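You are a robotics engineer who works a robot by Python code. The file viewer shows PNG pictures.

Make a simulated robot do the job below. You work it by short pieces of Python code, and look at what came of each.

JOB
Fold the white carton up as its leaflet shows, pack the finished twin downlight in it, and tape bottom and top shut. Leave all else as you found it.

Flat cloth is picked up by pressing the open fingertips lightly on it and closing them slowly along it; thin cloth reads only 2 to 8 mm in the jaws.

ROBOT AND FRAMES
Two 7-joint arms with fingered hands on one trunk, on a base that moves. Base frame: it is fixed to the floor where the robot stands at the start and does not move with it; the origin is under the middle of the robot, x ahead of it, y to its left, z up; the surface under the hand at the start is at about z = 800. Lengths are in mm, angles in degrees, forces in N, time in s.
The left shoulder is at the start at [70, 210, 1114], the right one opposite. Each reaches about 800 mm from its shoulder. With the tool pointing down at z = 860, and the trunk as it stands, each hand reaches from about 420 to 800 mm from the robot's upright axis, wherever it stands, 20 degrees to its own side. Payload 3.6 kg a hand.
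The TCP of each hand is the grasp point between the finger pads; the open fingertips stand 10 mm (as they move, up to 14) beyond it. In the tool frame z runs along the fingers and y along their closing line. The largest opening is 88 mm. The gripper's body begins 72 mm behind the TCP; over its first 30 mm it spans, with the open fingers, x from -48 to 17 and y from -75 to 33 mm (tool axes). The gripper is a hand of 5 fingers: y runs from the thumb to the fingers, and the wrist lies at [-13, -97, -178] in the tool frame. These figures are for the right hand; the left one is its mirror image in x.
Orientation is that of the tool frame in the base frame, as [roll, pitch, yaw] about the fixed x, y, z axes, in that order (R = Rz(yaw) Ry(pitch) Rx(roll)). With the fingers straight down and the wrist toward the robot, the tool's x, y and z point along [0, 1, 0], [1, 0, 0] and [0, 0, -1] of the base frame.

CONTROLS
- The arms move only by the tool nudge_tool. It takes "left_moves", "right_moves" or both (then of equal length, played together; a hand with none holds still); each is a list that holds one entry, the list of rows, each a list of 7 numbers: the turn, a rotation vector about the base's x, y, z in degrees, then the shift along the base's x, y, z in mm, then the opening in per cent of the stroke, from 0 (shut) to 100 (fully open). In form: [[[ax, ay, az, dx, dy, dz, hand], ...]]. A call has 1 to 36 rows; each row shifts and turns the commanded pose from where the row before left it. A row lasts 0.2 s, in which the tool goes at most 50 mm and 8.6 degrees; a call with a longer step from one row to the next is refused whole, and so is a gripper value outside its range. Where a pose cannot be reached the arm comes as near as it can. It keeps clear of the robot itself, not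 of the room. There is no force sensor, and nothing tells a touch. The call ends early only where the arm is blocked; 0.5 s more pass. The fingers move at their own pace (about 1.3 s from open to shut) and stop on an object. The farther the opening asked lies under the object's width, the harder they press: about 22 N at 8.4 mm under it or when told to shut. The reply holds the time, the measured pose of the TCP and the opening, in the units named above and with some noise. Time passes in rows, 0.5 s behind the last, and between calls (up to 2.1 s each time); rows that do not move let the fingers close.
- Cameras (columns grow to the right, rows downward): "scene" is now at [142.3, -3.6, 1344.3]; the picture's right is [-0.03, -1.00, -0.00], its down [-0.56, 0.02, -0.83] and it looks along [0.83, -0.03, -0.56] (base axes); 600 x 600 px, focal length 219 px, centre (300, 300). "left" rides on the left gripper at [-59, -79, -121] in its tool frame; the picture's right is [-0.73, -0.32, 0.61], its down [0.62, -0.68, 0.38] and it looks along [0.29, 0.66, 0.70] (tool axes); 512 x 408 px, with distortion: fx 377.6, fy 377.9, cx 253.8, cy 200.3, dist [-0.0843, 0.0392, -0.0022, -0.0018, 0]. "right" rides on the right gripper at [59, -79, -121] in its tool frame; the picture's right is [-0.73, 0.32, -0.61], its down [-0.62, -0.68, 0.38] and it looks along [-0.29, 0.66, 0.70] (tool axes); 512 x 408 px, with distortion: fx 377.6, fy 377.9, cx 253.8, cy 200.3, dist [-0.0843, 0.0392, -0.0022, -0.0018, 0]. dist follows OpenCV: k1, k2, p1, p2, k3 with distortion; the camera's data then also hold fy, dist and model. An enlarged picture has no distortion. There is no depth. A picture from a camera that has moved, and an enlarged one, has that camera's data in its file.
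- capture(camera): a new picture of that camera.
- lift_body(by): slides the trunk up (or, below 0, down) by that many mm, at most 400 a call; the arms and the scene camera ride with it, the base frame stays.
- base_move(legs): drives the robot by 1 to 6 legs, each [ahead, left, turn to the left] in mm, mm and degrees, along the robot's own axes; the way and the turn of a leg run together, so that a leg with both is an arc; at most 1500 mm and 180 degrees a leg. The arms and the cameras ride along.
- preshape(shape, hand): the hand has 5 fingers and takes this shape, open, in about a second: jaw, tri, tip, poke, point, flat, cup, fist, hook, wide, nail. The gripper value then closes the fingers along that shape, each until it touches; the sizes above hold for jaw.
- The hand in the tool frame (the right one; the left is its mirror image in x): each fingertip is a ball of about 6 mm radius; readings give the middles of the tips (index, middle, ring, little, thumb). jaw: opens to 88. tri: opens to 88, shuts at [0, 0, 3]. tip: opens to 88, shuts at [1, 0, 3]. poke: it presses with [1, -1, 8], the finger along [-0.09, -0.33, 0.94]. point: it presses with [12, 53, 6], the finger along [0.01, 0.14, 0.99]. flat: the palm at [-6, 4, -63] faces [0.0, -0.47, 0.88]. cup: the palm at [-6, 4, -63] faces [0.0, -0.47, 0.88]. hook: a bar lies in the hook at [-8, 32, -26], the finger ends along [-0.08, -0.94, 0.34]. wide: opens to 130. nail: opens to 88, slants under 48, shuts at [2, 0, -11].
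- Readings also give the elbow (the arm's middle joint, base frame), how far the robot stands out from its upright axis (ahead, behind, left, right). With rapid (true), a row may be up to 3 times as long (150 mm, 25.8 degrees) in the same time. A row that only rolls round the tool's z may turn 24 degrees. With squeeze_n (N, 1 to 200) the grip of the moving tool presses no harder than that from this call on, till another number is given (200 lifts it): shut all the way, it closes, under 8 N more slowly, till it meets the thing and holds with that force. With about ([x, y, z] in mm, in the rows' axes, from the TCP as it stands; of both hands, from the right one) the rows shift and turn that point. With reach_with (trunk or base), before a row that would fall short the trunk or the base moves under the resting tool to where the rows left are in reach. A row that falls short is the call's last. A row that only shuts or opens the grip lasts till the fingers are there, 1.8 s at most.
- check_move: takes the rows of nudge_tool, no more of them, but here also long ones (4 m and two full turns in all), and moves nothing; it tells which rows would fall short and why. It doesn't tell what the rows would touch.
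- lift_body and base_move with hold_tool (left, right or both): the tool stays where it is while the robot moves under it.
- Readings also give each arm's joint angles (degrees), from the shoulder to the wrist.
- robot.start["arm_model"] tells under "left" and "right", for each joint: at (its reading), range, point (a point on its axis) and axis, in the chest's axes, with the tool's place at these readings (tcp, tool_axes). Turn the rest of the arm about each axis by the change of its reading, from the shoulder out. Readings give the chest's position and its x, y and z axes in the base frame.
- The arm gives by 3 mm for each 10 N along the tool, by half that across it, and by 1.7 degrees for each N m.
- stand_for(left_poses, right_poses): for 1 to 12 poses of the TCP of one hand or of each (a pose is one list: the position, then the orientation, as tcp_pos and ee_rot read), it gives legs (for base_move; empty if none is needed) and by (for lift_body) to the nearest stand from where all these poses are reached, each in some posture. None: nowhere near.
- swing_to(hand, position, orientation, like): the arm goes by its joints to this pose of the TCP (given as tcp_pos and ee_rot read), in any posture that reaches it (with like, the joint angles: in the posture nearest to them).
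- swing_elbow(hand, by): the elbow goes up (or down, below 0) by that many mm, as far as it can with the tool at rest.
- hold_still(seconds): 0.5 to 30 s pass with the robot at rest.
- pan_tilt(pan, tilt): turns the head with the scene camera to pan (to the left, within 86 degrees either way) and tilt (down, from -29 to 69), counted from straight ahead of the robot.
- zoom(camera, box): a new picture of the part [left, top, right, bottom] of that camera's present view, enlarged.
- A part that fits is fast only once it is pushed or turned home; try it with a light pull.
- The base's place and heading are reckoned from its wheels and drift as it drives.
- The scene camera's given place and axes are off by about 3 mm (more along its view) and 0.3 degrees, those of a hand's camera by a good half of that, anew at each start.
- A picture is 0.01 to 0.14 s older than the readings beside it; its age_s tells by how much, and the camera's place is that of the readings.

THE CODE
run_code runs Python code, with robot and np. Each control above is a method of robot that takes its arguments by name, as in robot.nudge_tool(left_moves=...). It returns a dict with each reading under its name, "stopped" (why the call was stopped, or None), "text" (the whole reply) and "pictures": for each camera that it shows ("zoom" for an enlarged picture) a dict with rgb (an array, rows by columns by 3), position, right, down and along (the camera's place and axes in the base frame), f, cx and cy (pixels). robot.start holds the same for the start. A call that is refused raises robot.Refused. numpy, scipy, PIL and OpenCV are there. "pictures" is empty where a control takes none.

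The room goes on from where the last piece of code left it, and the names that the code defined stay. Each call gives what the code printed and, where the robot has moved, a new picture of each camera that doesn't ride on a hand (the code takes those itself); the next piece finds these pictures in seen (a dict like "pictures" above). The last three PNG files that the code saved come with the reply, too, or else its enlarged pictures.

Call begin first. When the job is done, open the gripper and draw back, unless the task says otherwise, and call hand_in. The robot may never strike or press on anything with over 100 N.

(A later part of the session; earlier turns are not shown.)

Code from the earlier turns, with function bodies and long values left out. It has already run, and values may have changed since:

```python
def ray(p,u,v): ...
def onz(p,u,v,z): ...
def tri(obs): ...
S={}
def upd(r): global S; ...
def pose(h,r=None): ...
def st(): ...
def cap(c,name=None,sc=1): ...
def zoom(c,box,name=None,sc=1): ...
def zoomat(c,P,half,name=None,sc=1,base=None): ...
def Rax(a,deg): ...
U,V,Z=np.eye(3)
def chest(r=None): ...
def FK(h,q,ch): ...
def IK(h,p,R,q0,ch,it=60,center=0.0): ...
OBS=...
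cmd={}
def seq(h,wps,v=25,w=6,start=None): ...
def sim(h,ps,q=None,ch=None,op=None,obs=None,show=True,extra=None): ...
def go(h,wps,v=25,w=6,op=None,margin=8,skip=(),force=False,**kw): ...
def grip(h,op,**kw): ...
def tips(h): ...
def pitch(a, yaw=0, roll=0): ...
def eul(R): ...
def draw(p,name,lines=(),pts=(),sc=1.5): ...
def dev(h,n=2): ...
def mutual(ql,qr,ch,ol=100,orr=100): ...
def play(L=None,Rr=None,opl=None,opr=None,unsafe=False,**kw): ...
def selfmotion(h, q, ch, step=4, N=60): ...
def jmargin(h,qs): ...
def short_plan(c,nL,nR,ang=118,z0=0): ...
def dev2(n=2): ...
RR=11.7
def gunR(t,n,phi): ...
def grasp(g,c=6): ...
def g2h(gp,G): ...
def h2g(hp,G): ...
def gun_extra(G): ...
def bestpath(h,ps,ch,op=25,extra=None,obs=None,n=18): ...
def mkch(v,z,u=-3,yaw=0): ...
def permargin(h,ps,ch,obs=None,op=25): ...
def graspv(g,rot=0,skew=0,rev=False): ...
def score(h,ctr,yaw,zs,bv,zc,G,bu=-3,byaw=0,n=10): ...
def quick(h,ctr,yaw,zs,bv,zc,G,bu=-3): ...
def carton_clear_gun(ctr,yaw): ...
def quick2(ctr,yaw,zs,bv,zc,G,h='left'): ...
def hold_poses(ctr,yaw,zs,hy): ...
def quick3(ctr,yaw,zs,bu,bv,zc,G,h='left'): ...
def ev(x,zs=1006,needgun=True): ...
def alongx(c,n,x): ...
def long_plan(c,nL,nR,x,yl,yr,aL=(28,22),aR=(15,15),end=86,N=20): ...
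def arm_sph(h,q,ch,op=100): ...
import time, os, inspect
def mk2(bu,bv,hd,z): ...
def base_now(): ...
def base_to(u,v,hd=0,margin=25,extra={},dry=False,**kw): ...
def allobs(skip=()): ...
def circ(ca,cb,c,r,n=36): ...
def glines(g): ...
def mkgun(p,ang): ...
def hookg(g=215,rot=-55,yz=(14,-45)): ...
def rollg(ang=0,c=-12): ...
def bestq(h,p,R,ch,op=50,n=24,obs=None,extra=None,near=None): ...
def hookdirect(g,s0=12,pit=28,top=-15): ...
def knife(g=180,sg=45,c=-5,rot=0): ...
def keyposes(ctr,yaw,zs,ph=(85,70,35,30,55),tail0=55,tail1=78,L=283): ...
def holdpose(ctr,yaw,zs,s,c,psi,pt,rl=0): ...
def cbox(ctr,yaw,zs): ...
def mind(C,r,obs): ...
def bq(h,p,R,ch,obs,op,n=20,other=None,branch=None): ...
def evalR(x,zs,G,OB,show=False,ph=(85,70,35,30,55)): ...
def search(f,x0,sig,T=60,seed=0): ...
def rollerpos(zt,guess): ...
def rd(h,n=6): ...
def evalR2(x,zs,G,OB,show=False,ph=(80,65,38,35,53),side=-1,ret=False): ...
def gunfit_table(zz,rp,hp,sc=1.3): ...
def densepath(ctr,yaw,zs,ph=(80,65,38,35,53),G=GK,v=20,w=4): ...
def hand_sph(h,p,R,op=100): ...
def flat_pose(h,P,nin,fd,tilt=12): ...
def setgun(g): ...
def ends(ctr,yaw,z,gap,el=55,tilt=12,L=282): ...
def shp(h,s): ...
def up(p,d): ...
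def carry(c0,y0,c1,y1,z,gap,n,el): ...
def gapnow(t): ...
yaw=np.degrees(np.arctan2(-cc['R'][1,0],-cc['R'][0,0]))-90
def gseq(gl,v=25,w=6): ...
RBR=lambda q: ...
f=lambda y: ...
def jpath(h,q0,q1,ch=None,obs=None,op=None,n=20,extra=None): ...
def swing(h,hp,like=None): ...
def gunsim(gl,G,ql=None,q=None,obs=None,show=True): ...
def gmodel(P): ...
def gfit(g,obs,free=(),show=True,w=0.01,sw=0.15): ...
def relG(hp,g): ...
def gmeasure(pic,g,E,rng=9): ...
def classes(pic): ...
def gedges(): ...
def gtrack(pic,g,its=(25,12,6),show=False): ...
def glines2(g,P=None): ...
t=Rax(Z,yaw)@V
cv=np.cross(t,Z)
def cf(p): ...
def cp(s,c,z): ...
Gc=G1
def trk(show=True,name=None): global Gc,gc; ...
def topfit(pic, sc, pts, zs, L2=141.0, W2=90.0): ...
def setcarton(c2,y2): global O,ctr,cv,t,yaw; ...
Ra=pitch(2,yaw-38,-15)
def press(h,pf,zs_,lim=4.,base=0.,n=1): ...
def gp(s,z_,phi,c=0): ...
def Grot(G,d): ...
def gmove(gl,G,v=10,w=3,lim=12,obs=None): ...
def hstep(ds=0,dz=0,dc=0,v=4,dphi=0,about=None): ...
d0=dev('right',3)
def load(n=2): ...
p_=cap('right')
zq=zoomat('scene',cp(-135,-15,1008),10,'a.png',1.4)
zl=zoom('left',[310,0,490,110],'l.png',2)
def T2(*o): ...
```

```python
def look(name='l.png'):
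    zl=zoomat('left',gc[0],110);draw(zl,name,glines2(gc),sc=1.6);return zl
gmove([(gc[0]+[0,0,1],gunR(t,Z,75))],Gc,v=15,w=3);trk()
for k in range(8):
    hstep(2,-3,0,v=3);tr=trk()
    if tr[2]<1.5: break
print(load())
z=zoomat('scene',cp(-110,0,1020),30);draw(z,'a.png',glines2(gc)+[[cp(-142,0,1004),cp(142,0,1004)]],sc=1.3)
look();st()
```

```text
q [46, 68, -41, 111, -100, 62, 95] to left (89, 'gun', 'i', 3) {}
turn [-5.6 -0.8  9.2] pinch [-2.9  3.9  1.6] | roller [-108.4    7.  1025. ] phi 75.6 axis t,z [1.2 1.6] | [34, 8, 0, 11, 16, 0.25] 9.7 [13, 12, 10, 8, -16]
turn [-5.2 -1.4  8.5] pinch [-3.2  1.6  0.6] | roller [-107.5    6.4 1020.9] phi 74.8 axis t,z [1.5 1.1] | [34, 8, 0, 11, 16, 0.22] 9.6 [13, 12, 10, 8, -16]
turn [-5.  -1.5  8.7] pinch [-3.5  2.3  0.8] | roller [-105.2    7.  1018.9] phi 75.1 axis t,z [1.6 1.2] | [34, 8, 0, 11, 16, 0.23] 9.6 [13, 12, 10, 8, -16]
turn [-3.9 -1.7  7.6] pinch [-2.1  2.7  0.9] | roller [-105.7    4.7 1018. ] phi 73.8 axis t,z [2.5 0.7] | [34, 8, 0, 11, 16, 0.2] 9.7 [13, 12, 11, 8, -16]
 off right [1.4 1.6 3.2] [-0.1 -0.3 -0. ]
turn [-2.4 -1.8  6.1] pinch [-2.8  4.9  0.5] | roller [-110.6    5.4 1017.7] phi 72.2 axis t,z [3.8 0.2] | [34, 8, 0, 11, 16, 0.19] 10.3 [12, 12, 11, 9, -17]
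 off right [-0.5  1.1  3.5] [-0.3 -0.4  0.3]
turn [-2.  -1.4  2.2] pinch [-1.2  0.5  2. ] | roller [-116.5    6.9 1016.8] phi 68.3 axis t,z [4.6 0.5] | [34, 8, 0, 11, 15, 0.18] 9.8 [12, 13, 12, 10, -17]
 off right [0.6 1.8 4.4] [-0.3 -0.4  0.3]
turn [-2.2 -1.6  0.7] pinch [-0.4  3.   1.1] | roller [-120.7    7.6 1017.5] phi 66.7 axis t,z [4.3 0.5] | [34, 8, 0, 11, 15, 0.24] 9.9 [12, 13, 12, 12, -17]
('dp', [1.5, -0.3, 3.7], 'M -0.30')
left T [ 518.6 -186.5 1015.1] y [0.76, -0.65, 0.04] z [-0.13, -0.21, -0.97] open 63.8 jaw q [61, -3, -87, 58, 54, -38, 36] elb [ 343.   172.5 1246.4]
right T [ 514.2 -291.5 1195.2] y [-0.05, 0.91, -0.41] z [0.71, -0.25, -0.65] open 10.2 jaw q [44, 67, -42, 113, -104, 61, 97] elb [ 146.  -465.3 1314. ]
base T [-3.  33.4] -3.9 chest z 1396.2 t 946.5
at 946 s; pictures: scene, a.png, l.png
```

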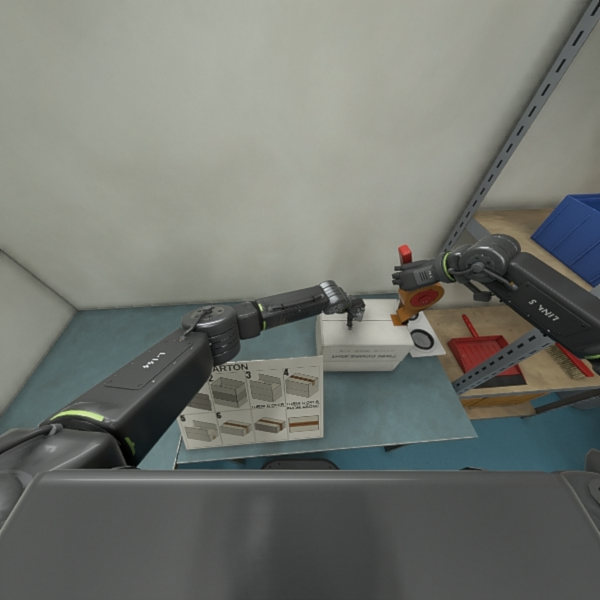

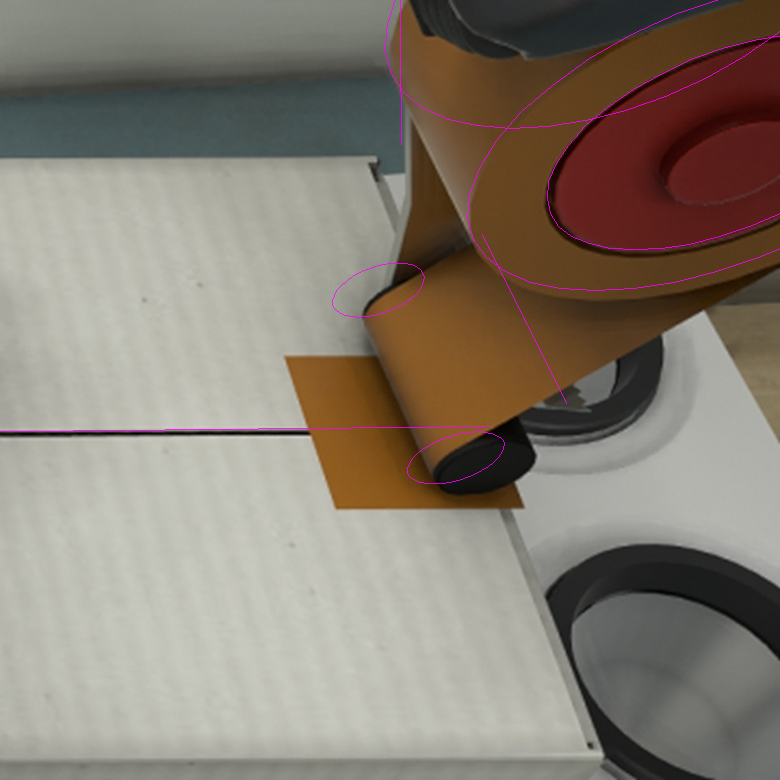

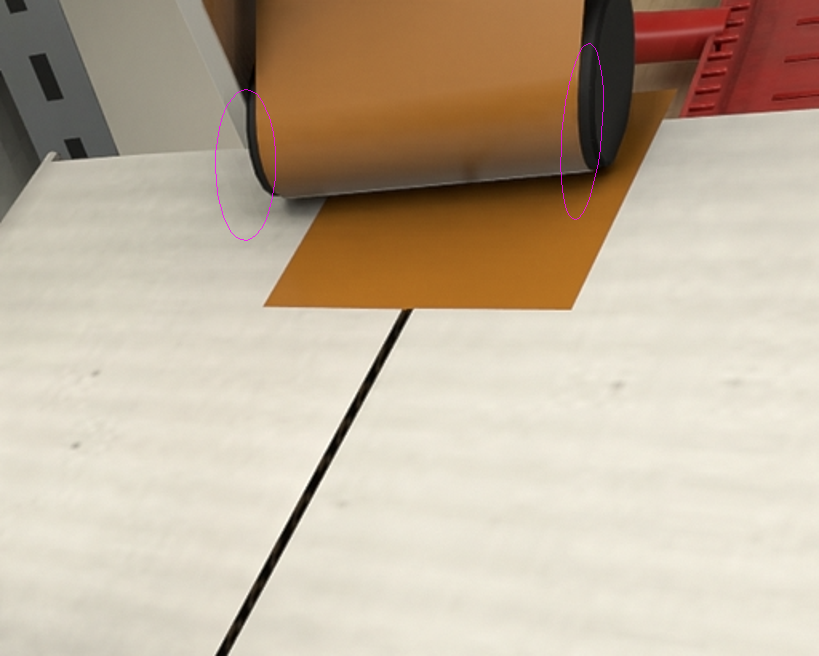

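```python
def hrot(ax,deg,about,d=(0,0,0),v=5):
    p,R=cmd['right'];Q=Rax(ax,deg);ps=seq('right',[(about+Q@(p-about)+d[0]*t+d[1]*cv+d[2]*Z,Q@R)],v,2)
    ps_,qs,bad,best,m=gunsim([h2g(x,Gc) for x in ps],Gc,obs=OBS,show=False)
    low={k:b for k,b in best.items() if b[0]<10}
    if bad or low or m[0]<12: raise RuntimeError(f'{bad[:2]} {low} {m}')
    play(None,ps);return m,jmargin('right',qs)
print(hrot(Z,-4.5,gc[0],(10,-1,0)));trk()
for k in range(4):
    print(hrot(cv,-2,gc[0],(12,-1,0)));trk()
    if k==1: z=zoomat('scene',cp(-90,0,1020),30,'b.png',1.1)
print(load())
z=zoomat('scene',cp(-90,0,1020),30);draw(z,'a.png',glines2(gc),sc=1.3)
look();st()
```

```text
off right [-1.7 -0.1  2.7] [-0.8 -0.2  0.2]
((84, 'pp1', 'cam', 2), (19, 6))
turn [-2.2 -0.9 -1.4] pinch [-1.   4.6  4.5] | roller [-122.5    9.5 1018.1] phi 64.0 axis t,z [0.  1.1] | [33, 8, 0, 11, 14, 0.31] 10.1 [11, 12, 12, 13, -18]
 off right [-2.  -0.7  2.3] [-1.  -0.2  0.1]
((69, 'pp1', 'cam', 3), (15, 6))
turn [-2.6 -1.6 -1.1] pinch [-1.   3.8  2.3] | roller [-110.     4.  1017.1] phi 62.2 axis t,z [-0.6  0.6] | [33, 8, 0, 11, 14, 0.21] 10.5 [12, 12, 13, 12, -17]
((54, 'k1', 'cam', 3), (12, 6))
turn [-2.4 -1.7 -1.3] pinch [0.  5.  1.9] | roller [ -98.4    2.3 1017.3] phi 60.1 axis t,z [-0.6  0.4] | [32, 8, 0, 11, 14, 0.19] 10.7 [11, 12, 13, 12, -18]
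 off right [-1.9 -0.4  1.8] [-1.1 -0.1 -0. ]
((42, 'k1', 'cam', 3), (9, 6))
turn [-4.  -2.8 -1.7] pinch [-1.5  3.7  0.8] | roller [ -88.    -2.6 1016.8] phi 57.5 axis t,z [-2.6  0.4] | [32, 8, 0, 11, 15, 0.25] 10.2 [11, 12, 13, 12, -18]
 off right [-0.8 -0.2  0.9] [-1.  -0.1 -0. ]
((28, 'k1', 'wrist', 3), (6, 6))
turn [-3.2 -2.1 -1. ] pinch [-2.1  4.  -0.5] | roller [ -74.2   -2.5 1014.5] phi 56.3 axis t,z [-1.6  0.5] | [32, 8, 0, 11, 15, 0.26] 10.1 [11, 12, 12, 12, -18]
('dp', [-0.6, -1.7, 0.5], 'M -0.69')
left T [ 518.7 -186.9 1015.1] y [0.76, -0.65, 0.04] z [-0.14, -0.21, -0.97] open 63.8 jaw q [61, -3, -87, 58, 54, -38, 36] elb [ 343.8  176.1 1251. ]
right T [ 515.6 -211.3 1183. ] y [0.02, 0.84, -0.54] z [0.68, -0.41, -0.61] open 10.1 jaw q [57, 54, -58, 119, -126, 73, 120] elb [ 209.8 -429.5 1297.4]
base T [-3.  33.4] -3.9 chest z 1395.3 t 953.7
at 954 s; pictures: scene, b.png, a.png, l.png
```

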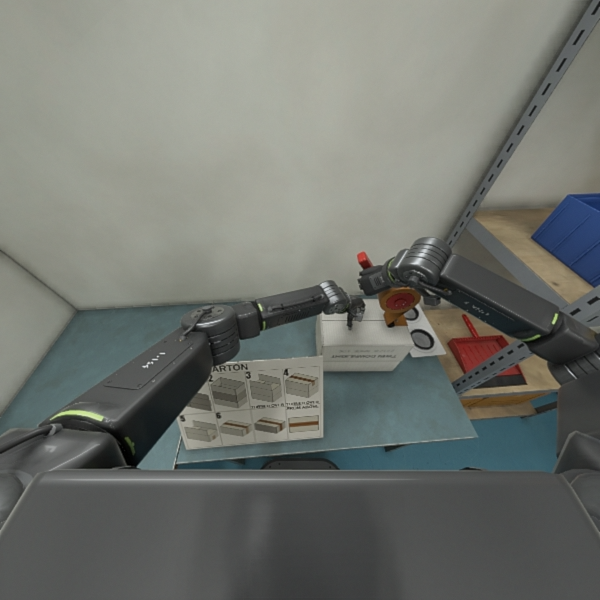

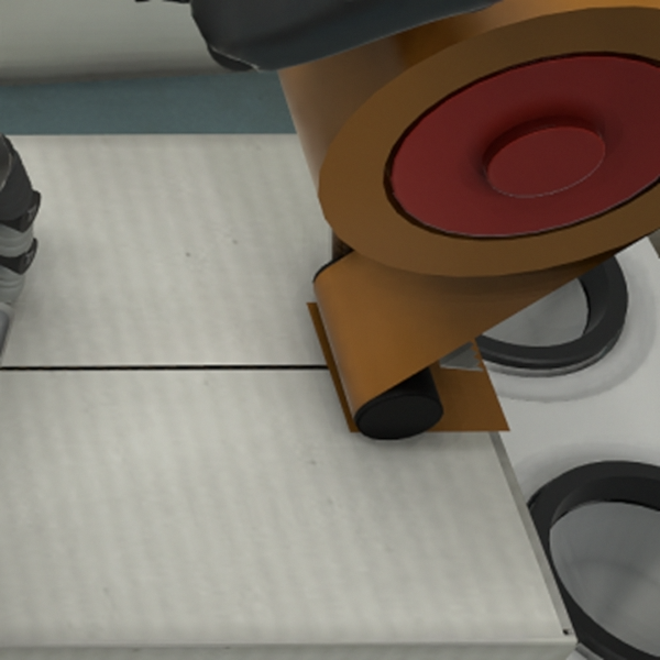

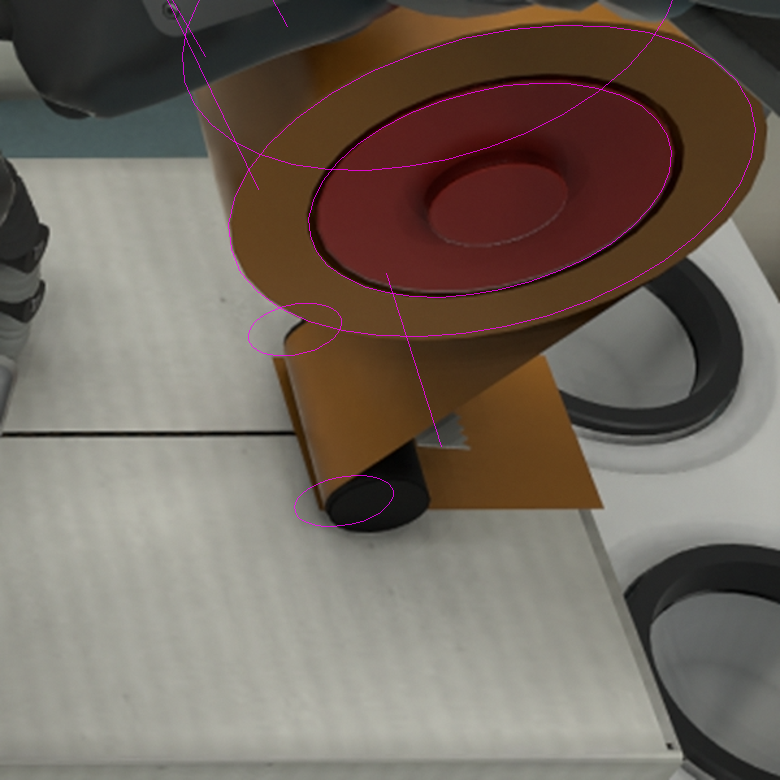

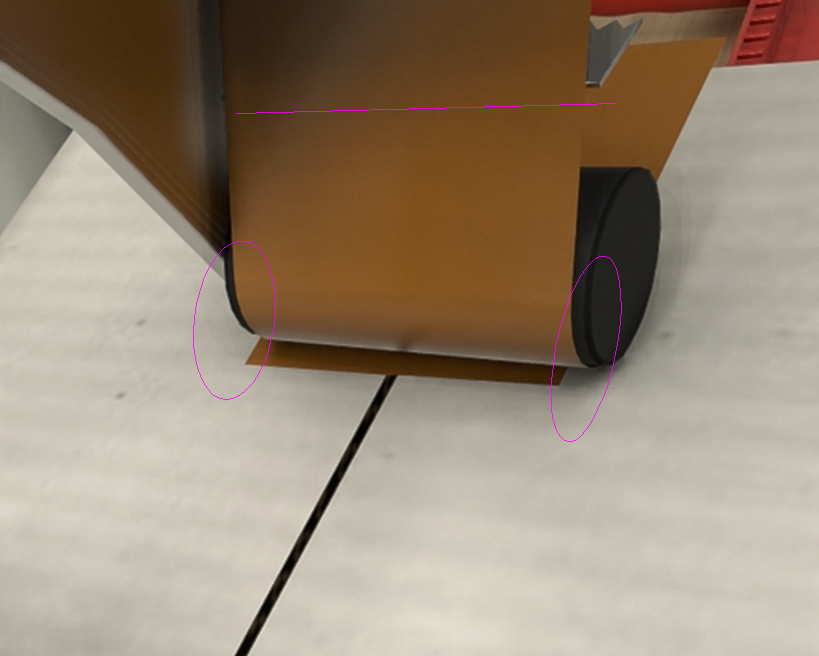

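```python
HP=dict(psi=-19,pt=24,rl=-5)
Rb=pitch(HP['pt'],yaw+HP['psi'],HP['rl'])
Lp=seq('left',[(cp(28,-5,1030),Ra),(cp(50,-45,1045),Ra),(cp(30,-66,1040),Rb),(cp(-5,-66,1030),Rb),(cp(-5,-66,1008),Rb)],v=12,w=4)
qsL,_,_=sim('left',Lp,op=0);print(jmargin('left',qsL),min(mutual(q,S['right_joint angles'],chest(),40,20) for q in qsL))
zs=1005
rest=gseq([gc,gp(0,zs+RR,54),gp(80,zs+RR,48),gp(142+RR,zs+RR,40),gp(142+RR,zs-80,36),gp(142+RR,zs-80,58)],v=15,w=3)
q0=np.array(S['right_joint angles']);e0=FK('right',q0,chest())[2][3][2]
for qq in selfmotion('right',q0,chest())[::3]:
    dz=FK('right',qq,chest())[2][3][2]-e0
    if dz<-5: continue
    ps,qs,bad,best,m=gunsim(rest,Gc,ql=qsL[-1],q=qq,obs=OBS,show=False);k=min(best,key=lambda k:best[k][0])
    print(round(dz),qq.round().tolist(),len(bad),jmargin('right',qs),k,best[k],m,qs[-1].round().tolist())
```

```text
left 22 rows; unreachable [] 0 | clear {'leaflet': (38, 'fa4', 21)} | q [45, -7, -91, 75, -15, -62, 87]
(14, 6) (22, 'cam', 'k1')
7 [59.0, 55.0, -61.0, 119.0, -125.0, 72.0, 121.0] 0 (1, 6) leaflet (70, 'cam', 22) (-7, 'gun', 'r', 4) [79.0, 19.0, -102.0, 100.0, -137.0, 61.0, 157.0]
28 [66.0, 57.0, -69.0, 119.0, -124.0, 68.0, 124.0] 0 (1, 6) leaflet (70, 'cam', 22) (-7, 'gun', 'r', 4) [79.0, 19.0, -102.0, 100.0, -137.0, 61.0, 157.0]
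47 [73.0, 58.0, -78.0, 119.0, -122.0, 64.0, 126.0] 0 (1, 6) leaflet (70, 'cam', 22) (-7, 'gun', 'r', 4) [79.0, 19.0, -102.0, 100.0, -137.0, 61.0, 157.0]
66 [80.0, 59.0, -86.0, 119.0, -121.0, 61.0, 128.0] 0 (1, 6) leaflet (70, 'cam', 22) (-7, 'gun', 'r', 4) [79.0, 19.0, -102.0, 100.0, -137.0, 61.0, 157.0]
85 [87.0, 59.0, -95.0, 119.0, -120.0, 58.0, 131.0] 0 (1, 6) leaflet (70, 'cam', 22) (-7, 'gun', 'r', 4) [79.0, 19.0, -102.0, 100.0, -137.0, 61.0, 157.0]
104 [94.0, 58.0, -104.0, 119.0, -119.0, 54.0, 133.0] 0 (4, 6) leaflet (70, 'cam', 22) (-7, 'gun', 'r', 4) [83.0, 18.0, -106.0, 100.0, -136.0, 58.0, 160.0]
124 [102.0, 57.0, -112.0, 119.0, -119.0, 51.0, 136.0] 0 (7, 7) leaflet (70, 'cam', 22) (-7, 'gun', 'r', 4) [88.0, 16.0, -112.0, 100.0, -134.0, 54.0, 165.0]
144 [108.0, 55.0, -121.0, 119.0, -118.0, 47.0, 139.0] 0 (3, 7) leaflet (70, 'cam', 22) (-7, 'gun', 'r', 4) [93.0, 14.0, -117.0, 100.0, -133.0, 51.0, 169.0]
166 [115.0, 52.0, -129.0, 119.0, -118.0, 42.0, 142.0] 0 (1, 7) leaflet (70, 'cam', 22) (-7, 'gun', 'r', 4) [95.0, 13.0, -120.0, 100.0, -132.0, 49.0, 171.0]
189 [121.0, 49.0, -136.0, 119.0, -118.0, 38.0, 146.0] 0 (1, 7) leaflet (70, 'cam', 22) (-7, 'gun', 'r', 4) [95.0, 13.0, -120.0, 100.0, -132.0, 49.0, 171.0]
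212 [126.0, 44.0, -144.0, 119.0, -119.0, 33.0, 150.0] 0 (1, 7) leaflet (70, 'cam', 22) (-7, 'gun', 'r', 4) [95.0, 13.0, -120.0, 100.0, -132.0, 49.0, 171.0]
at 954 s; pictures: none, as the robot has not moved
```

```python
upd(robot.swing_elbow(hand='right',by=115));st();trk()
play(seq('left',[(cp(25,-3,1020),Ra)],v=4))
play(seq('left',[(cp(45,-25,1035),Ra),(cp(60,-50,1045),Ra)],v=10))
z=zoomat('scene',cp(0,0,1000),60);draw(z,'a.png',[[cp(-142,0,1004),cp(142,0,1004)]],sc=1.3)
grip('left',0)
go('left',[(cp(40,-66,1040),Rb),(cp(10,-66,1025),Rb)],v=12,w=4);st();print(cf(tips('left')).round(1).tolist(),dev('left',2))
trk()
```

```text
left T [ 518.9 -186.9 1015.1] y [0.76, -0.65, 0.04] z [-0.14, -0.21, -0.97] open 63.9 jaw q [62, -3, -88, 58, 54, -37, 37] elb [ 345.   172.9 1254.3]
right T [ 515.7 -210.9 1183.3] y [0.02, 0.84, -0.54] z [0.68, -0.41, -0.61] open 10.1 jaw q [98, 57, -108, 119, -119, 52, 135] elb [ 224.2 -438.2 1416.6]
base T [-3.  33.4] -3.9 chest z 1395.4 t 955.3
turn [-3.6 -2.3 -0.8] pinch [1.2 5.8 0.1] | roller [ -72.8   -2.4 1018.4] phi 56.5 axis t,z [-2.   0.5] | [32, 8, 0, 11, 15, 0.23] 10.1 [11, 12, 12, 12, -17]
 off left [2.7 0.4 2.1] [ 0.3 -0.1  0.3]
 off left [2.6 0.3 2.1] [ 0.3 -0.1  0.3]
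left T [ 456.8 -199.3 1024.7] y [0.85, -0.35, 0.4] z [0.34, -0.23, -0.91] open 0.3 jaw q [46, -3, -90, 82, -13, -66, 85] elb [ 294.3  178.  1190.2]
right T [ 516.  -211.4 1182.5] y [0.02, 0.84, -0.54] z [0.68, -0.41, -0.61] open 10.5 jaw q [98, 57, -109, 119, -119, 52, 135] elb [ 221.6 -437.2 1415. ]
base T [-3.  33.4] -3.9 chest z 1395.5 t 965.2
[[6.8, -69.1, 1022.4], [15.5, -58.0, 1022.1], [30.4, -52.4, 1024.6], [44.1, -50.9, 1033.2], [7.7, -58.3, 1030.4]] (array([ 2.1, -0.2, -0.2]), array([0.4, 0.1, 0.2]))
turn [-4.4 -2.7 -1.4] pinch [ 0.7  5.9 -0.1] | roller [ -75.    -3.2 1017.7] phi 56.0 axis t,z [-2.8  0.5] | [32, 8, 0, 11, 15, 0.28] 10.4 [11, 12, 12, 12, -17]
at 966 s; pictures: scene, a.png
```

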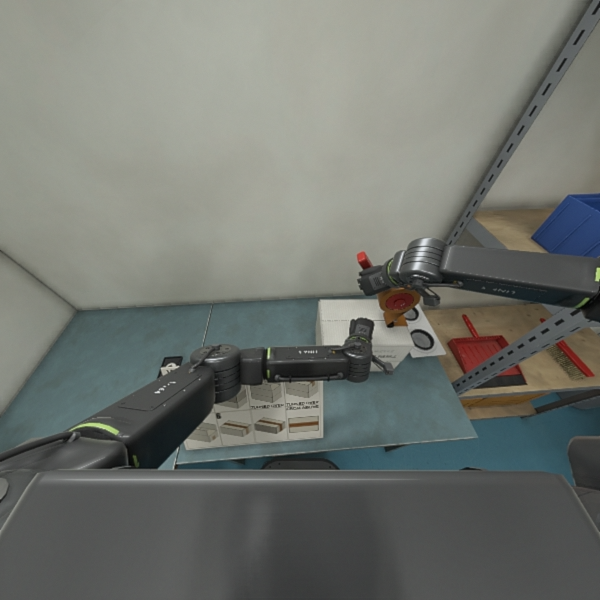

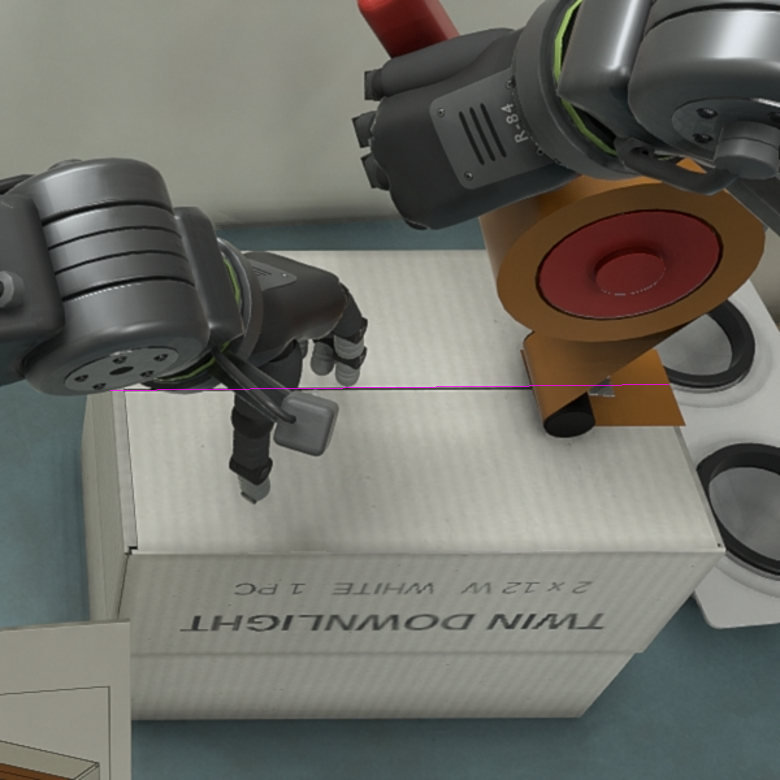

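```python
press('left',lambda z_:(cp(10,-71,z_),Rb),[1016,1013,1011,1009],lim=2.5)
def roll_top(s_end,phi_end,step=18,tgt=-1.0,dphi_max=2.5):
    for k in range(30):
        tr=trk();r=cf(gc[0]);R=gc[1];phi=np.degrees(np.arctan2(R[2,0],R[:,0]@t))
        ds=min(step,s_end-r[0])
        if ds<3: break
        dphi=np.clip((phi_end-phi)*ds/(s_end-r[0]),-dphi_max,dphi_max);lever=179*np.cos(np.radians(phi))-33*np.sin(np.radians(phi))
        dz=np.clip(-0.6*np.radians(tr[2]-tgt)*lever,-2.5,2.5);dc=np.clip(-0.4*r[1],-2,2)
        yw=np.degrees(R[:,2]@t);rl=np.degrees(R[2,2]);rv=cv*dphi+Z*np.clip(-0.4*yw,-1,1)+t*np.clip(0.4*(rl-0.3),-0.7,0.7)
        m,jm=hrot(rv,np.linalg.norm(rv),gc[0],(ds,dc,dz),v=6);print('   ',m,jm,np.round(S['right_joint angles']).astype(int).tolist())
print(np.cross(t,cv)@Z,np.cross(Z,cv)@t)
roll_top(20,52)
print(load())
z=zoomat('scene',cp(0,0,1000),60,'a.png',1.3)
pL=cap('left','l.png',1.3)
```

```text
1016 [1.4 0.1 1. ] [1014.7, 1014.4, 1016.9, 1025.6, 1022.7] 
1013 [ 1.3 -0.1  0.2] [1010.9, 1010.6, 1013.1, 1021.7, 1018.9] 
1011 [0.8 0.2 2. ] [1010.7, 1010.4, 1012.9, 1021.5, 1017.8] 
1009 [1.  0.1 3.6] [1010.3, 1010.0, 1012.5, 1021.1, 1017.4] 
-1.0000000000000002 1.0000000000000002
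turn [-4.2 -2.3 -1.3] pinch [-0.3  5.3  0.2] | roller [ -74.9   -2.2 1016.4] phi 56.1 axis t,z [-2.5  0.8] | [32, 8, 0, 11, 15, 0.18] 10.5 [11, 12, 12, 12, -17]
    (56, 'gun', 'k1', 3) (26, 4) [98, 54, -108, 119, -120, 54, 137]
turn [-4.4 -2.3 -1.4] pinch [-0.4  4.2  2.1] | roller [ -56.7   -0.5 1016.8] phi 55.2 axis t,z [-1.6  0.6] | [32, 8, 0, 11, 15, 0.22] 10.5 [11, 12, 12, 12, -17]
    (50, 'gun', 'i', 3) (26, 4) [98, 50, -108, 119, -121, 55, 140]
turn [-4.6 -2.5 -1.3] pinch [-0.4  5.4  2. ] | roller [ -39.1    0.1 1017.5] phi 54.5 axis t,z [-1.1  0.7] | [32, 8, 0, 11, 15, 0.27] 10.5 [11, 12, 12, 12, -17]
    (41, 'gun', 'i', 3) (25, 6) [98, 47, -107, 118, -122, 57, 142]
turn [-5.2 -2.4 -1.2] pinch [ 0.1  5.6 -0.9] | roller [ -19.8   -3.2 1018.2] phi 53.9 axis t,z [-1.3  0.9] | [32, 8, 0, 11, 16, 0.29] 10.5 [11, 12, 12, 12, -17]
 off right [-1.7  0.4 -0. ] [-1.  -0.   0.1]
    (33, 'gun', 'm', 3) (24, 6) [98, 42, -108, 117, -122, 58, 144]
turn [-5.7 -2.3 -1.1] pinch [ 0.7  7.1 -1.7] | roller [  -3.1   -1.6 1018.8] phi 53.0 axis t,z [-0.9  1. ] | [32, 8, 0, 11, 16, 0.28] 10.5 [11, 12, 12, 12, -17]
    (28, 'gun', 'r', 3) (23, 6) [97, 38, -107, 115, -121, 60, 145]
turn [-5.5 -1.8 -0.7] pinch [-0.5  5.7 -0.5] | roller [  18.2    0.5 1016.7] phi 52.8 axis t,z [-0.1  0.7] | [33, 8, 0, 11, 16, 0.19] 10.5 [11, 12, 12, 12, -17]
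('dp', [1.1, -2.8, 0.1], 'M -0.52')
at 976 s; pictures: scene, a.png, l.png
```

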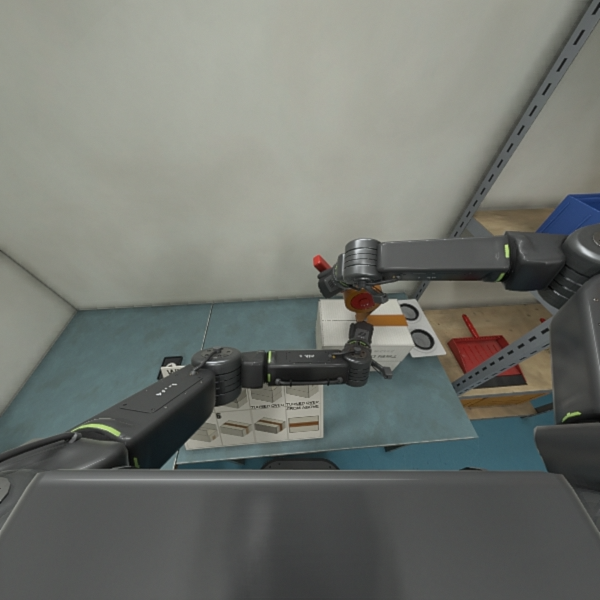

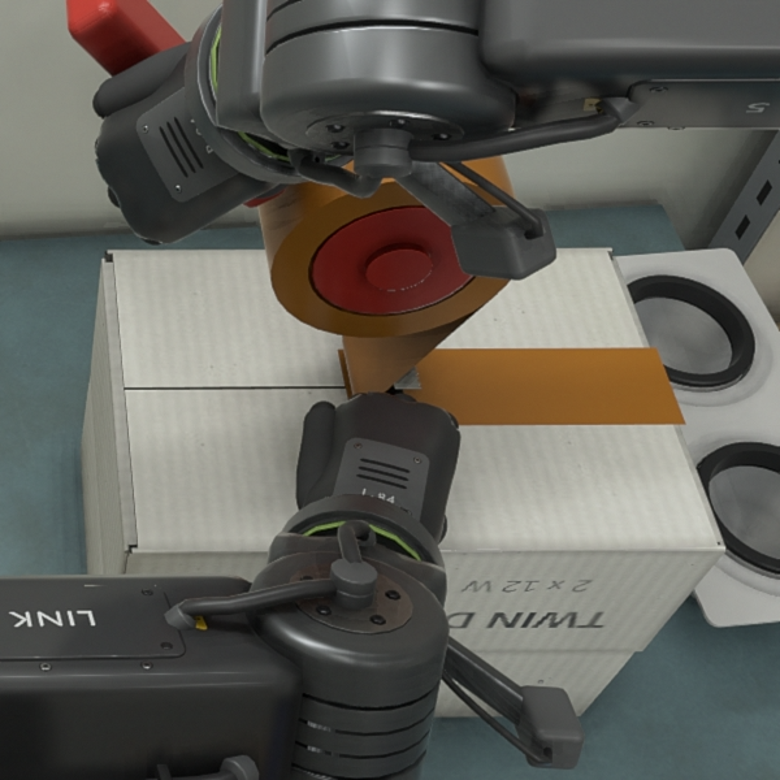

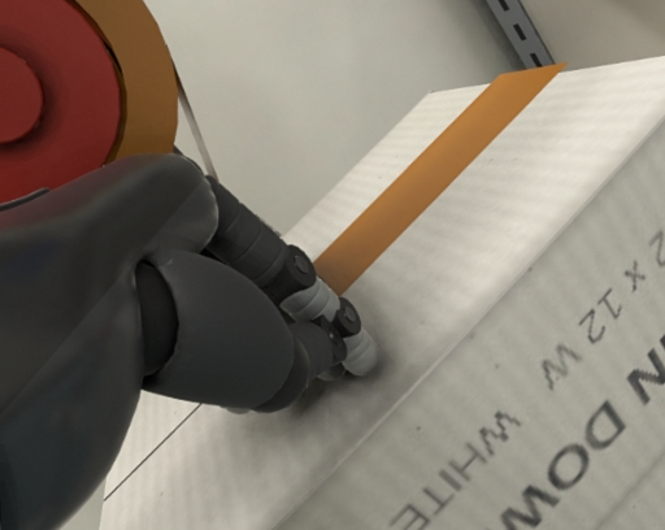

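```python
roll_top(140,42)
print(load());st()
z=zoomat('scene',cp(90,0,1000),45);draw(z,'a.png',glines2(gc),sc=1.3)
pL=cap('left','l.png',1.3)
```

```text
turn [-5.7 -2.1 -0.9] pinch [-0.5  5.8 -0.4] | roller [  17.8    0.  1017. ] phi 52.7 axis t,z [-0.4  0.7] | [33, 8, 0, 11, 16, 0.23] 10.5 [11, 12, 12, 12, -17]
 off right [-2.4 -0.6  0.9] [-0.8  0.1 -0.1]
    (28, 'gun', 'r', 0) (20, 6) [97, 34, -107, 113, -122, 62, 148]
turn [-6.  -2.4 -1.5] pinch [1.3 3.6 0.3] | roller [  34.7   -0.9 1018.3] phi 50.5 axis t,z [-0.9  0.6] | [32, 8, 0, 11, 16, 0.26] 10.5 [11, 12, 12, 12, -17]
    (29, 'gun', 'l', 0) (18, 6) [98, 28, -108, 111, -121, 64, 149]
turn [-6.4 -2.5 -1.4] pinch [-0.4  4.7 -0.9] | roller [  51.9    0.3 1018.2] phi 49.0 axis t,z [-0.9  0.7] | [32, 8, 0, 11, 15, 0.3] 10.4 [11, 12, 12, 12, -17]
 off right [-2.2  1.3  0.7] [-0.9 -0.1 -0.2]
    (30, 'gun', 'l', 0) (17, 6) [97, 24, -107, 108, -121, 66, 150]
turn [-6.2 -2.2 -0.8] pinch [-0.5  5.4  0.2] | roller [  71.6    0.7 1017.8] phi 48.2 axis t,z [-0.2  0.8] | [33, 8, 0, 11, 16, 0.38] 10.4 [11, 12, 12, 12, -17]
    (40, 'gun', 'l', 0) (15, 6) [96, 19, -107, 105, -120, 68, 151]
turn [-6.2 -2.2 -0.7] pinch [ 0.1  5.3 -1.7] | roller [  90.9    0.1 1017.3] phi 47.0 axis t,z [-0.2  0.7] | [33, 8, 0, 11, 15, 0.34] 10.4 [11, 12, 12, 12, -17]
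    (50, 'gun', 'l', 0) (13, 6) [95, 14, -106, 100, -120, 69, 150]
turn [-5.8 -2.  -1. ] pinch [1.3 4.2 1. ] | roller [ 109.5    2.8 1016.2] phi 45.0 axis t,z [0.6 0.2] | [32, 8, 0, 11, 16, 0.27] 10.4 [12, 12, 12, 12, -17]
    (66, 'gun', 'l', 0) (11, 6) [95, 9, -107, 96, -119, 70, 151]
turn [-6.1 -2.1 -1.8] pinch [-0.1  5.6  0.1] | roller [ 123.9    0.9 1017.2] phi 42.5 axis t,z [-0.3  0.7] | [32, 8, 0, 11, 15, 0.27] 10.3 [12, 12, 12, 12, -17]
 off right [-1.8  0.4 -1.8] [-0.3 -0.  -0.1]
    (72, 'cam', 'fa2', 2) (11, 6) [95, 6, -106, 93, -118, 71, 150]
turn [-6.2 -2.3 -1.4] pinch [1.3 6.9 0.6] | roller [ 141.2   -0.7 1018. ] phi 42.6 axis t,z [-0.2  0.1] | [32, 8, 0, 11, 15, 0.22] 10.3 [12, 12, 12, 12, -17]
('dp', [-0.0, -2.9, -2.3], 'M -0.23')
left T [ 451.9 -199.6 1011.5] y [0.85, -0.35, 0.4] z [0.34, -0.23, -0.91] open 0.3 jaw q [46, -3, -91, 81, -14, -65, 86] elb [ 293.9  175.7 1180. ]
right T [ 529.3   41.  1159.4] y [-0.07, 0.69, -0.72] z [0.68, -0.49, -0.54] open 10.3 jaw q [95, 6, -106, 93, -118, 71, 150] elb [ 359.  -204.7 1408.9]
base T [-3.  33.4] -3.9 chest z 1393.3 t 986.5
at 986 s; pictures: scene, a.png, l.png
```

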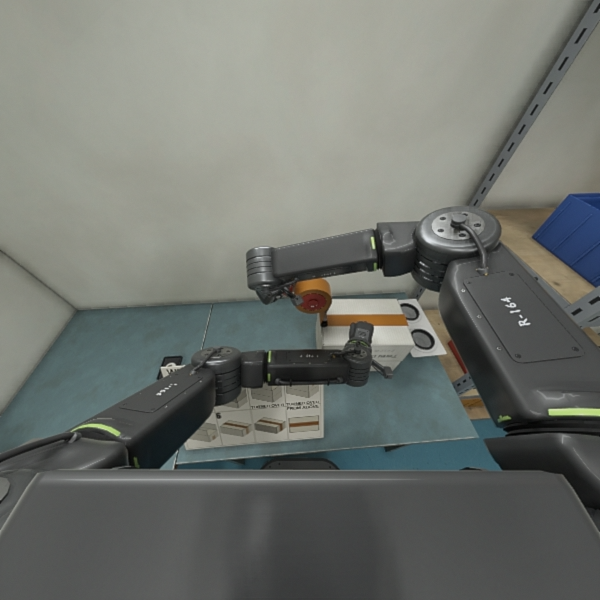

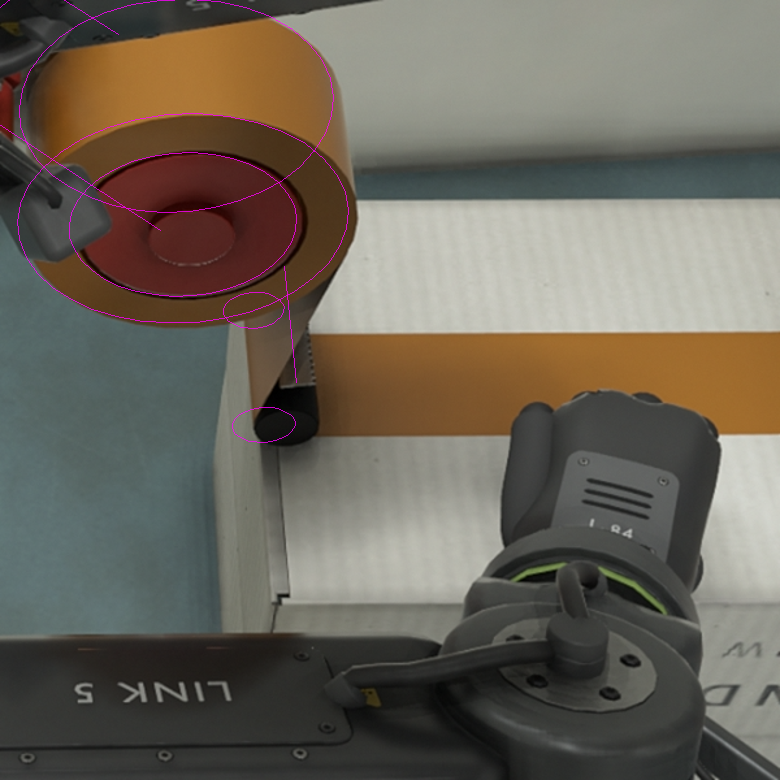

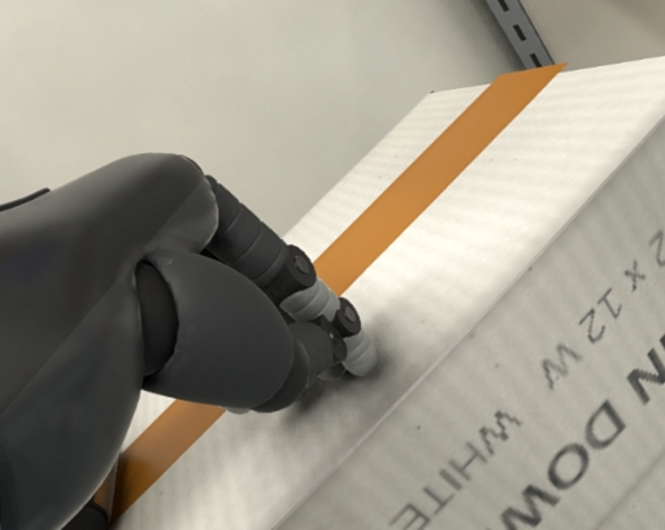

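```python
Gf=Grot(Gc,12.5)
for ph_ in(42,36,30):
    gl=[gp(146,1018,42),gp(160,1005,ph_),gp(160,925,ph_),gp(160,925,62)]
    gl=gseq([h2g(cmd['right'],Gf)]+gl,v=12,w=3)
    ps,qs,bad,best,m=gunsim(gl,Gf,obs=OBS,show=False);k=min(best,key=lambda k:best[k][0])
    print(ph_,bad[:3],jmargin('right',qs),k,best[k],m,[q.round().tolist() for q in qs[::5]])
```

```text
42 [] (2, 6) leaflet (85, 'cam', 13) (19, 'cam', 'fa2', 13) [[95.0, 4.0, -107.0, 91.0, -117.0, 72.0, 148.0], [94.0, -5.0, -110.0, 82.0, -114.0, 79.0, 144.0], [89.0, -8.0, -114.0, 77.0, -118.0, 75.0, 145.0], [87.0, -3.0, -115.0, 81.0, -122.0, 69.0, 150.0], [89.0, 14.0, -112.0, 97.0, -128.0, 59.0, 156.0]]
36 [] (1, 6) leaflet (74, 'cam', 13) (15, 'wrist', 'fa0', 13) [[95.0, 4.0, -107.0, 91.0, -117.0, 72.0, 148.0], [94.0, -8.0, -111.0, 78.0, -113.0, 80.0, 142.0], [87.0, -15.0, -118.0, 67.0, -115.0, 77.0, 142.0], [86.0, -10.0, -119.0, 73.0, -118.0, 71.0, 147.0], [91.0, 6.0, -115.0, 92.0, -124.0, 62.0, 155.0]]
30 [] (1, 2) leaflet (61, 'cam', 15) (5, 'fa4', 'fa0', 15) [[95.0, 4.0, -107.0, 91.0, -117.0, 72.0, 148.0], [94.0, -8.0, -111.0, 79.0, -113.0, 80.0, 142.0], [87.0, -22.0, -120.0, 59.0, -111.0, 80.0, 136.0], [73.0, -22.0, -115.0, 50.0, -125.0, 80.0, 133.0], [81.0, -4.0, -109.0, 77.0, -127.0, 76.0, 144.0], [83.0, 13.0, -105.0, 95.0, -130.0, 67.0, 150.0]]
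at 986 s; pictures: none, as the robot has not moved
```

```python
gl=gseq([h2g(cmd['right'],Gf),gp(146,1018,42),gp(160,1005,35),gp(160,925,35),gp(160,925,62)],v=14,w=4)
psx=[g2h(g,Gf) for g in gl]
def evalstand(du,dv,dh,dz=0):
    ch0=chest();b,h0=base_now();Q=Rax(Z,dh);ch=(np.r_[b,0]+[du,dv,dz]+Q@(ch0[0]-np.r_[b,0]),Q@ch0[1]);out=[]
    ql=IK('left',*cmd['left'],S['left_joint angles'],ch)[0];qr=IK('right',*cmd['right'],S['right_joint angles'],ch)[0];e0=FK('right',qr,ch)[2][3][2]
    Cl,rl,nl=arm_sph('left',ql,ch,0);lc=mind(Cl[19:],rl[19:],OBS)
    for qq in selfmotion('right',qr,ch)[::3]:
        d=FK('right',qq,ch)[2][3][2]-e0
        if d<-10 or d>110: continue
        qs,bad,best=sim('right',psx,q=qq,ch=ch,op=20,show=False);m=min(mutual(ql,q,ch,0,20) for q in qs[::2]);jm=jmargin('right',qs)
        out.append((min(2.5*jm[0],m[0]) if not bad else -9,round(d),jm,m))
    print((du,dv,dh),'left',jmargin('left',[ql]),round(lc[0]),max(out))
for a in[(0,0,0),(0,60,0),(0,120,0),(40,60,0),(40,120,0),(0,60,8),(60,0,0)]: evalstand(*a)
```

```text
(0, 0, 0) left (17, 6) 38 (5.0, 36, (2, 2), (17, 'fa1', 'cam'))
(0, 60, 0) left (7, 2) 42 (20.0, 55, (8, 7), (26, 'fa2', 'cam'))
(0, 120, 0) left (1, 2) -14 (-6, 88, (5, 7), (-6, 'fa2', 'cam'))
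(40, 60, 0) left (8, 2) 37 (5.0, 49, (2, 7), (8, 'fa1', 'cam'))
(40, 120, 0) left (1, 2) -8 (12.5, 57, (5, 7), (27, 'wrist', 'cam'))
(0, 60, 8) left (1, 2) 23 (12.5, 37, (5, 6), (28, 'fa3', 'cam'))
(60, 0, 0) left (8, 6) 18 (-11, 95, (1, 2), (-11, 'elbow', 'wrist'))
at 986 s; pictures: none, as the robot has not moved
```

```python
def evalstand(du,dv,dh,dz=0):
    ch0=chest();b,h0=base_now();Q=Rax(Z,dh);ch=(np.r_[b,0]+[du,dv,dz]+Q@(ch0[0]-np.r_[b,0]),Q@ch0[1]);out=[]
    ql=IK('left',*cmd['left'],S['left_joint angles'],ch)[0];qr=IK('right',*cmd['right'],S['right_joint angles'],ch)[0];e0=FK('right',qr,ch)[2][3][2];el=FK('left',ql,ch)[2][3][2]
    RS=[]
    for qq in selfmotion('right',qr,ch)[::3]:
        d=FK('right',qq,ch)[2][3][2]-e0
        if d<-10 or d>110: continue
        qs,bad,best=sim('right',psx,q=qq,ch=ch,op=20,show=False)
        if not bad: RS.append((round(d),qs,jmargin('right',qs)))
    for q2 in selfmotion('left',ql,ch)[::3]:
        dl=FK('left',q2,ch)[2][3][2]-el
        if dl>20: continue
        Cl,rl,nl=arm_sph('left',q2,ch,0);lc=mind(Cl[19:],rl[19:],OBS);jl=jmargin('left',[q2])
        for d,qs,jm in RS:
            m=min(mutual(q2,q,ch,0,20) for q in qs[::2]);out.append((min(3*jm[0],m[0],lc[0]+5,6*jl[0]),'L',round(dl),jl,round(lc[0]),'R',d,jm,m))
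    print((du,dv,dh),max(out))
for a in[(0,0,0),(0,30,0),(0,55,0),(-20,50,0),(0,50,-6),(0,30,-6)]: evalstand(*a)
```

```text
(0, 0, 0) (6, 'L', 7, (17, 6), 38, 'R', 36, (2, 2), (11, 'fa0', 'wrist'))
(0, 30, 0) (18, 'L', -6, (13, 2), 39, 'R', 37, (6, 6), (26, 'fa1', 'cam'))
(0, 55, 0) (24, 'L', -11, (8, 2), 41, 'R', 55, (8, 7), (33, 'fa3', 'cam'))
(-20, 50, 0) (27, 'L', 6, (8, 2), 44, 'R', 45, (9, 2), (27, 'fa2', 'cam'))
(0, 50, -6) (15, 'L', -12, (16, 2), 37, 'R', 19, (5, 6), (21, 'fa1', 'cam'))
(0, 30, -6) (6, 'L', -6, (15, 6), 36, 'R', 0, (2, 6), (12, 'fa1', 'cam'))
at 986 s; pictures: none, as the robot has not moved
```

```python
hrot(cv,1,gc[0],(-16,0,1.5));trk()
play(seq('left',[(cp(10,-71,1028),Rb)],v=6))
def base_hold(du,dv,dh=0,which='both'):
    b,h0=base_now();d=Rax(Z,-h0)@np.array([du,dv,0.]);p0={h:pose(h) for h in('left','right')}
    upd(robot.base_move(legs=[[float(d[0]),float(d[1]),float(dh)]],hold_tool=which));print(S['stopped'])
    for h in p0: print(h,'moved',(pose(h)[0]-p0[h][0]).round(1))
    st()
base_hold(-10,52)
print(dev('left',3),dev('right',3),d0);trk()
z=zoomat('scene',cp(20,0,1000),62);draw(z,'a.png',glines2(gc)+[[cp(141,-90,1001),cp(-141,-90,1001),cp(-141,90,1001),cp(141,90,1001),cp(141,-90,1001)]],sc=1.5)
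```

```text
turn [-6.  -2.1 -0.4] pinch [ 0.6  4.8 -0.9] | roller [ 128.2    0.3 1017.1] phi 44.3 axis t,z [0.2 0.4] | [33, 8, 0, 11, 16, 0.25] 10.4 [12, 12, 12, 12, -17]
 off left [ 2.3  1.  -1.2] [0.5 0.2 0.1]
None
left moved [-1.3 -0.8  0.8]
right moved [-0.4 -1.2 -2.1]
left T [ 450.8 -198.8 1027.6] y [0.85, -0.35, 0.4] z [0.34, -0.23, -0.91] open 0.3 jaw q [47, -14, -90, 68, -12, -62, 85] elb [ 276.2  174.1 1199.4]
right T [ 530.4   21.2 1161.5] y [-0.06, 0.7, -0.71] z [0.68, -0.49, -0.55] open 11.2 jaw q [96, 18, -108, 101, -119, 68, 147] elb [ 335.5 -217.3 1416.7]
base T [-15.8  83.5] -4.1 chest z 1395.4 t 991.2
(array([ 1.4,  0.2, -0.7]), array([0.5, 0.2, 0.1])) (array([ 0.5, -0.8, -3. ]), array([-0.9, -0.1, -0. ])) (array([0.9, 0.4, 0.3]), array([0.1, 0.2, 0.1]))
turn [-6.6 -2.3 -0.2] pinch [ 0.5  5.9 -1.7] | roller [ 126.     0.1 1016. ] phi 44.2 axis t,z [-0.3  0.5] | [33, 8, 0, 11, 16, 0.38] 11.0 [12, 13, 12, 12, -17]
at 994 s; pictures: scene, a.png
```

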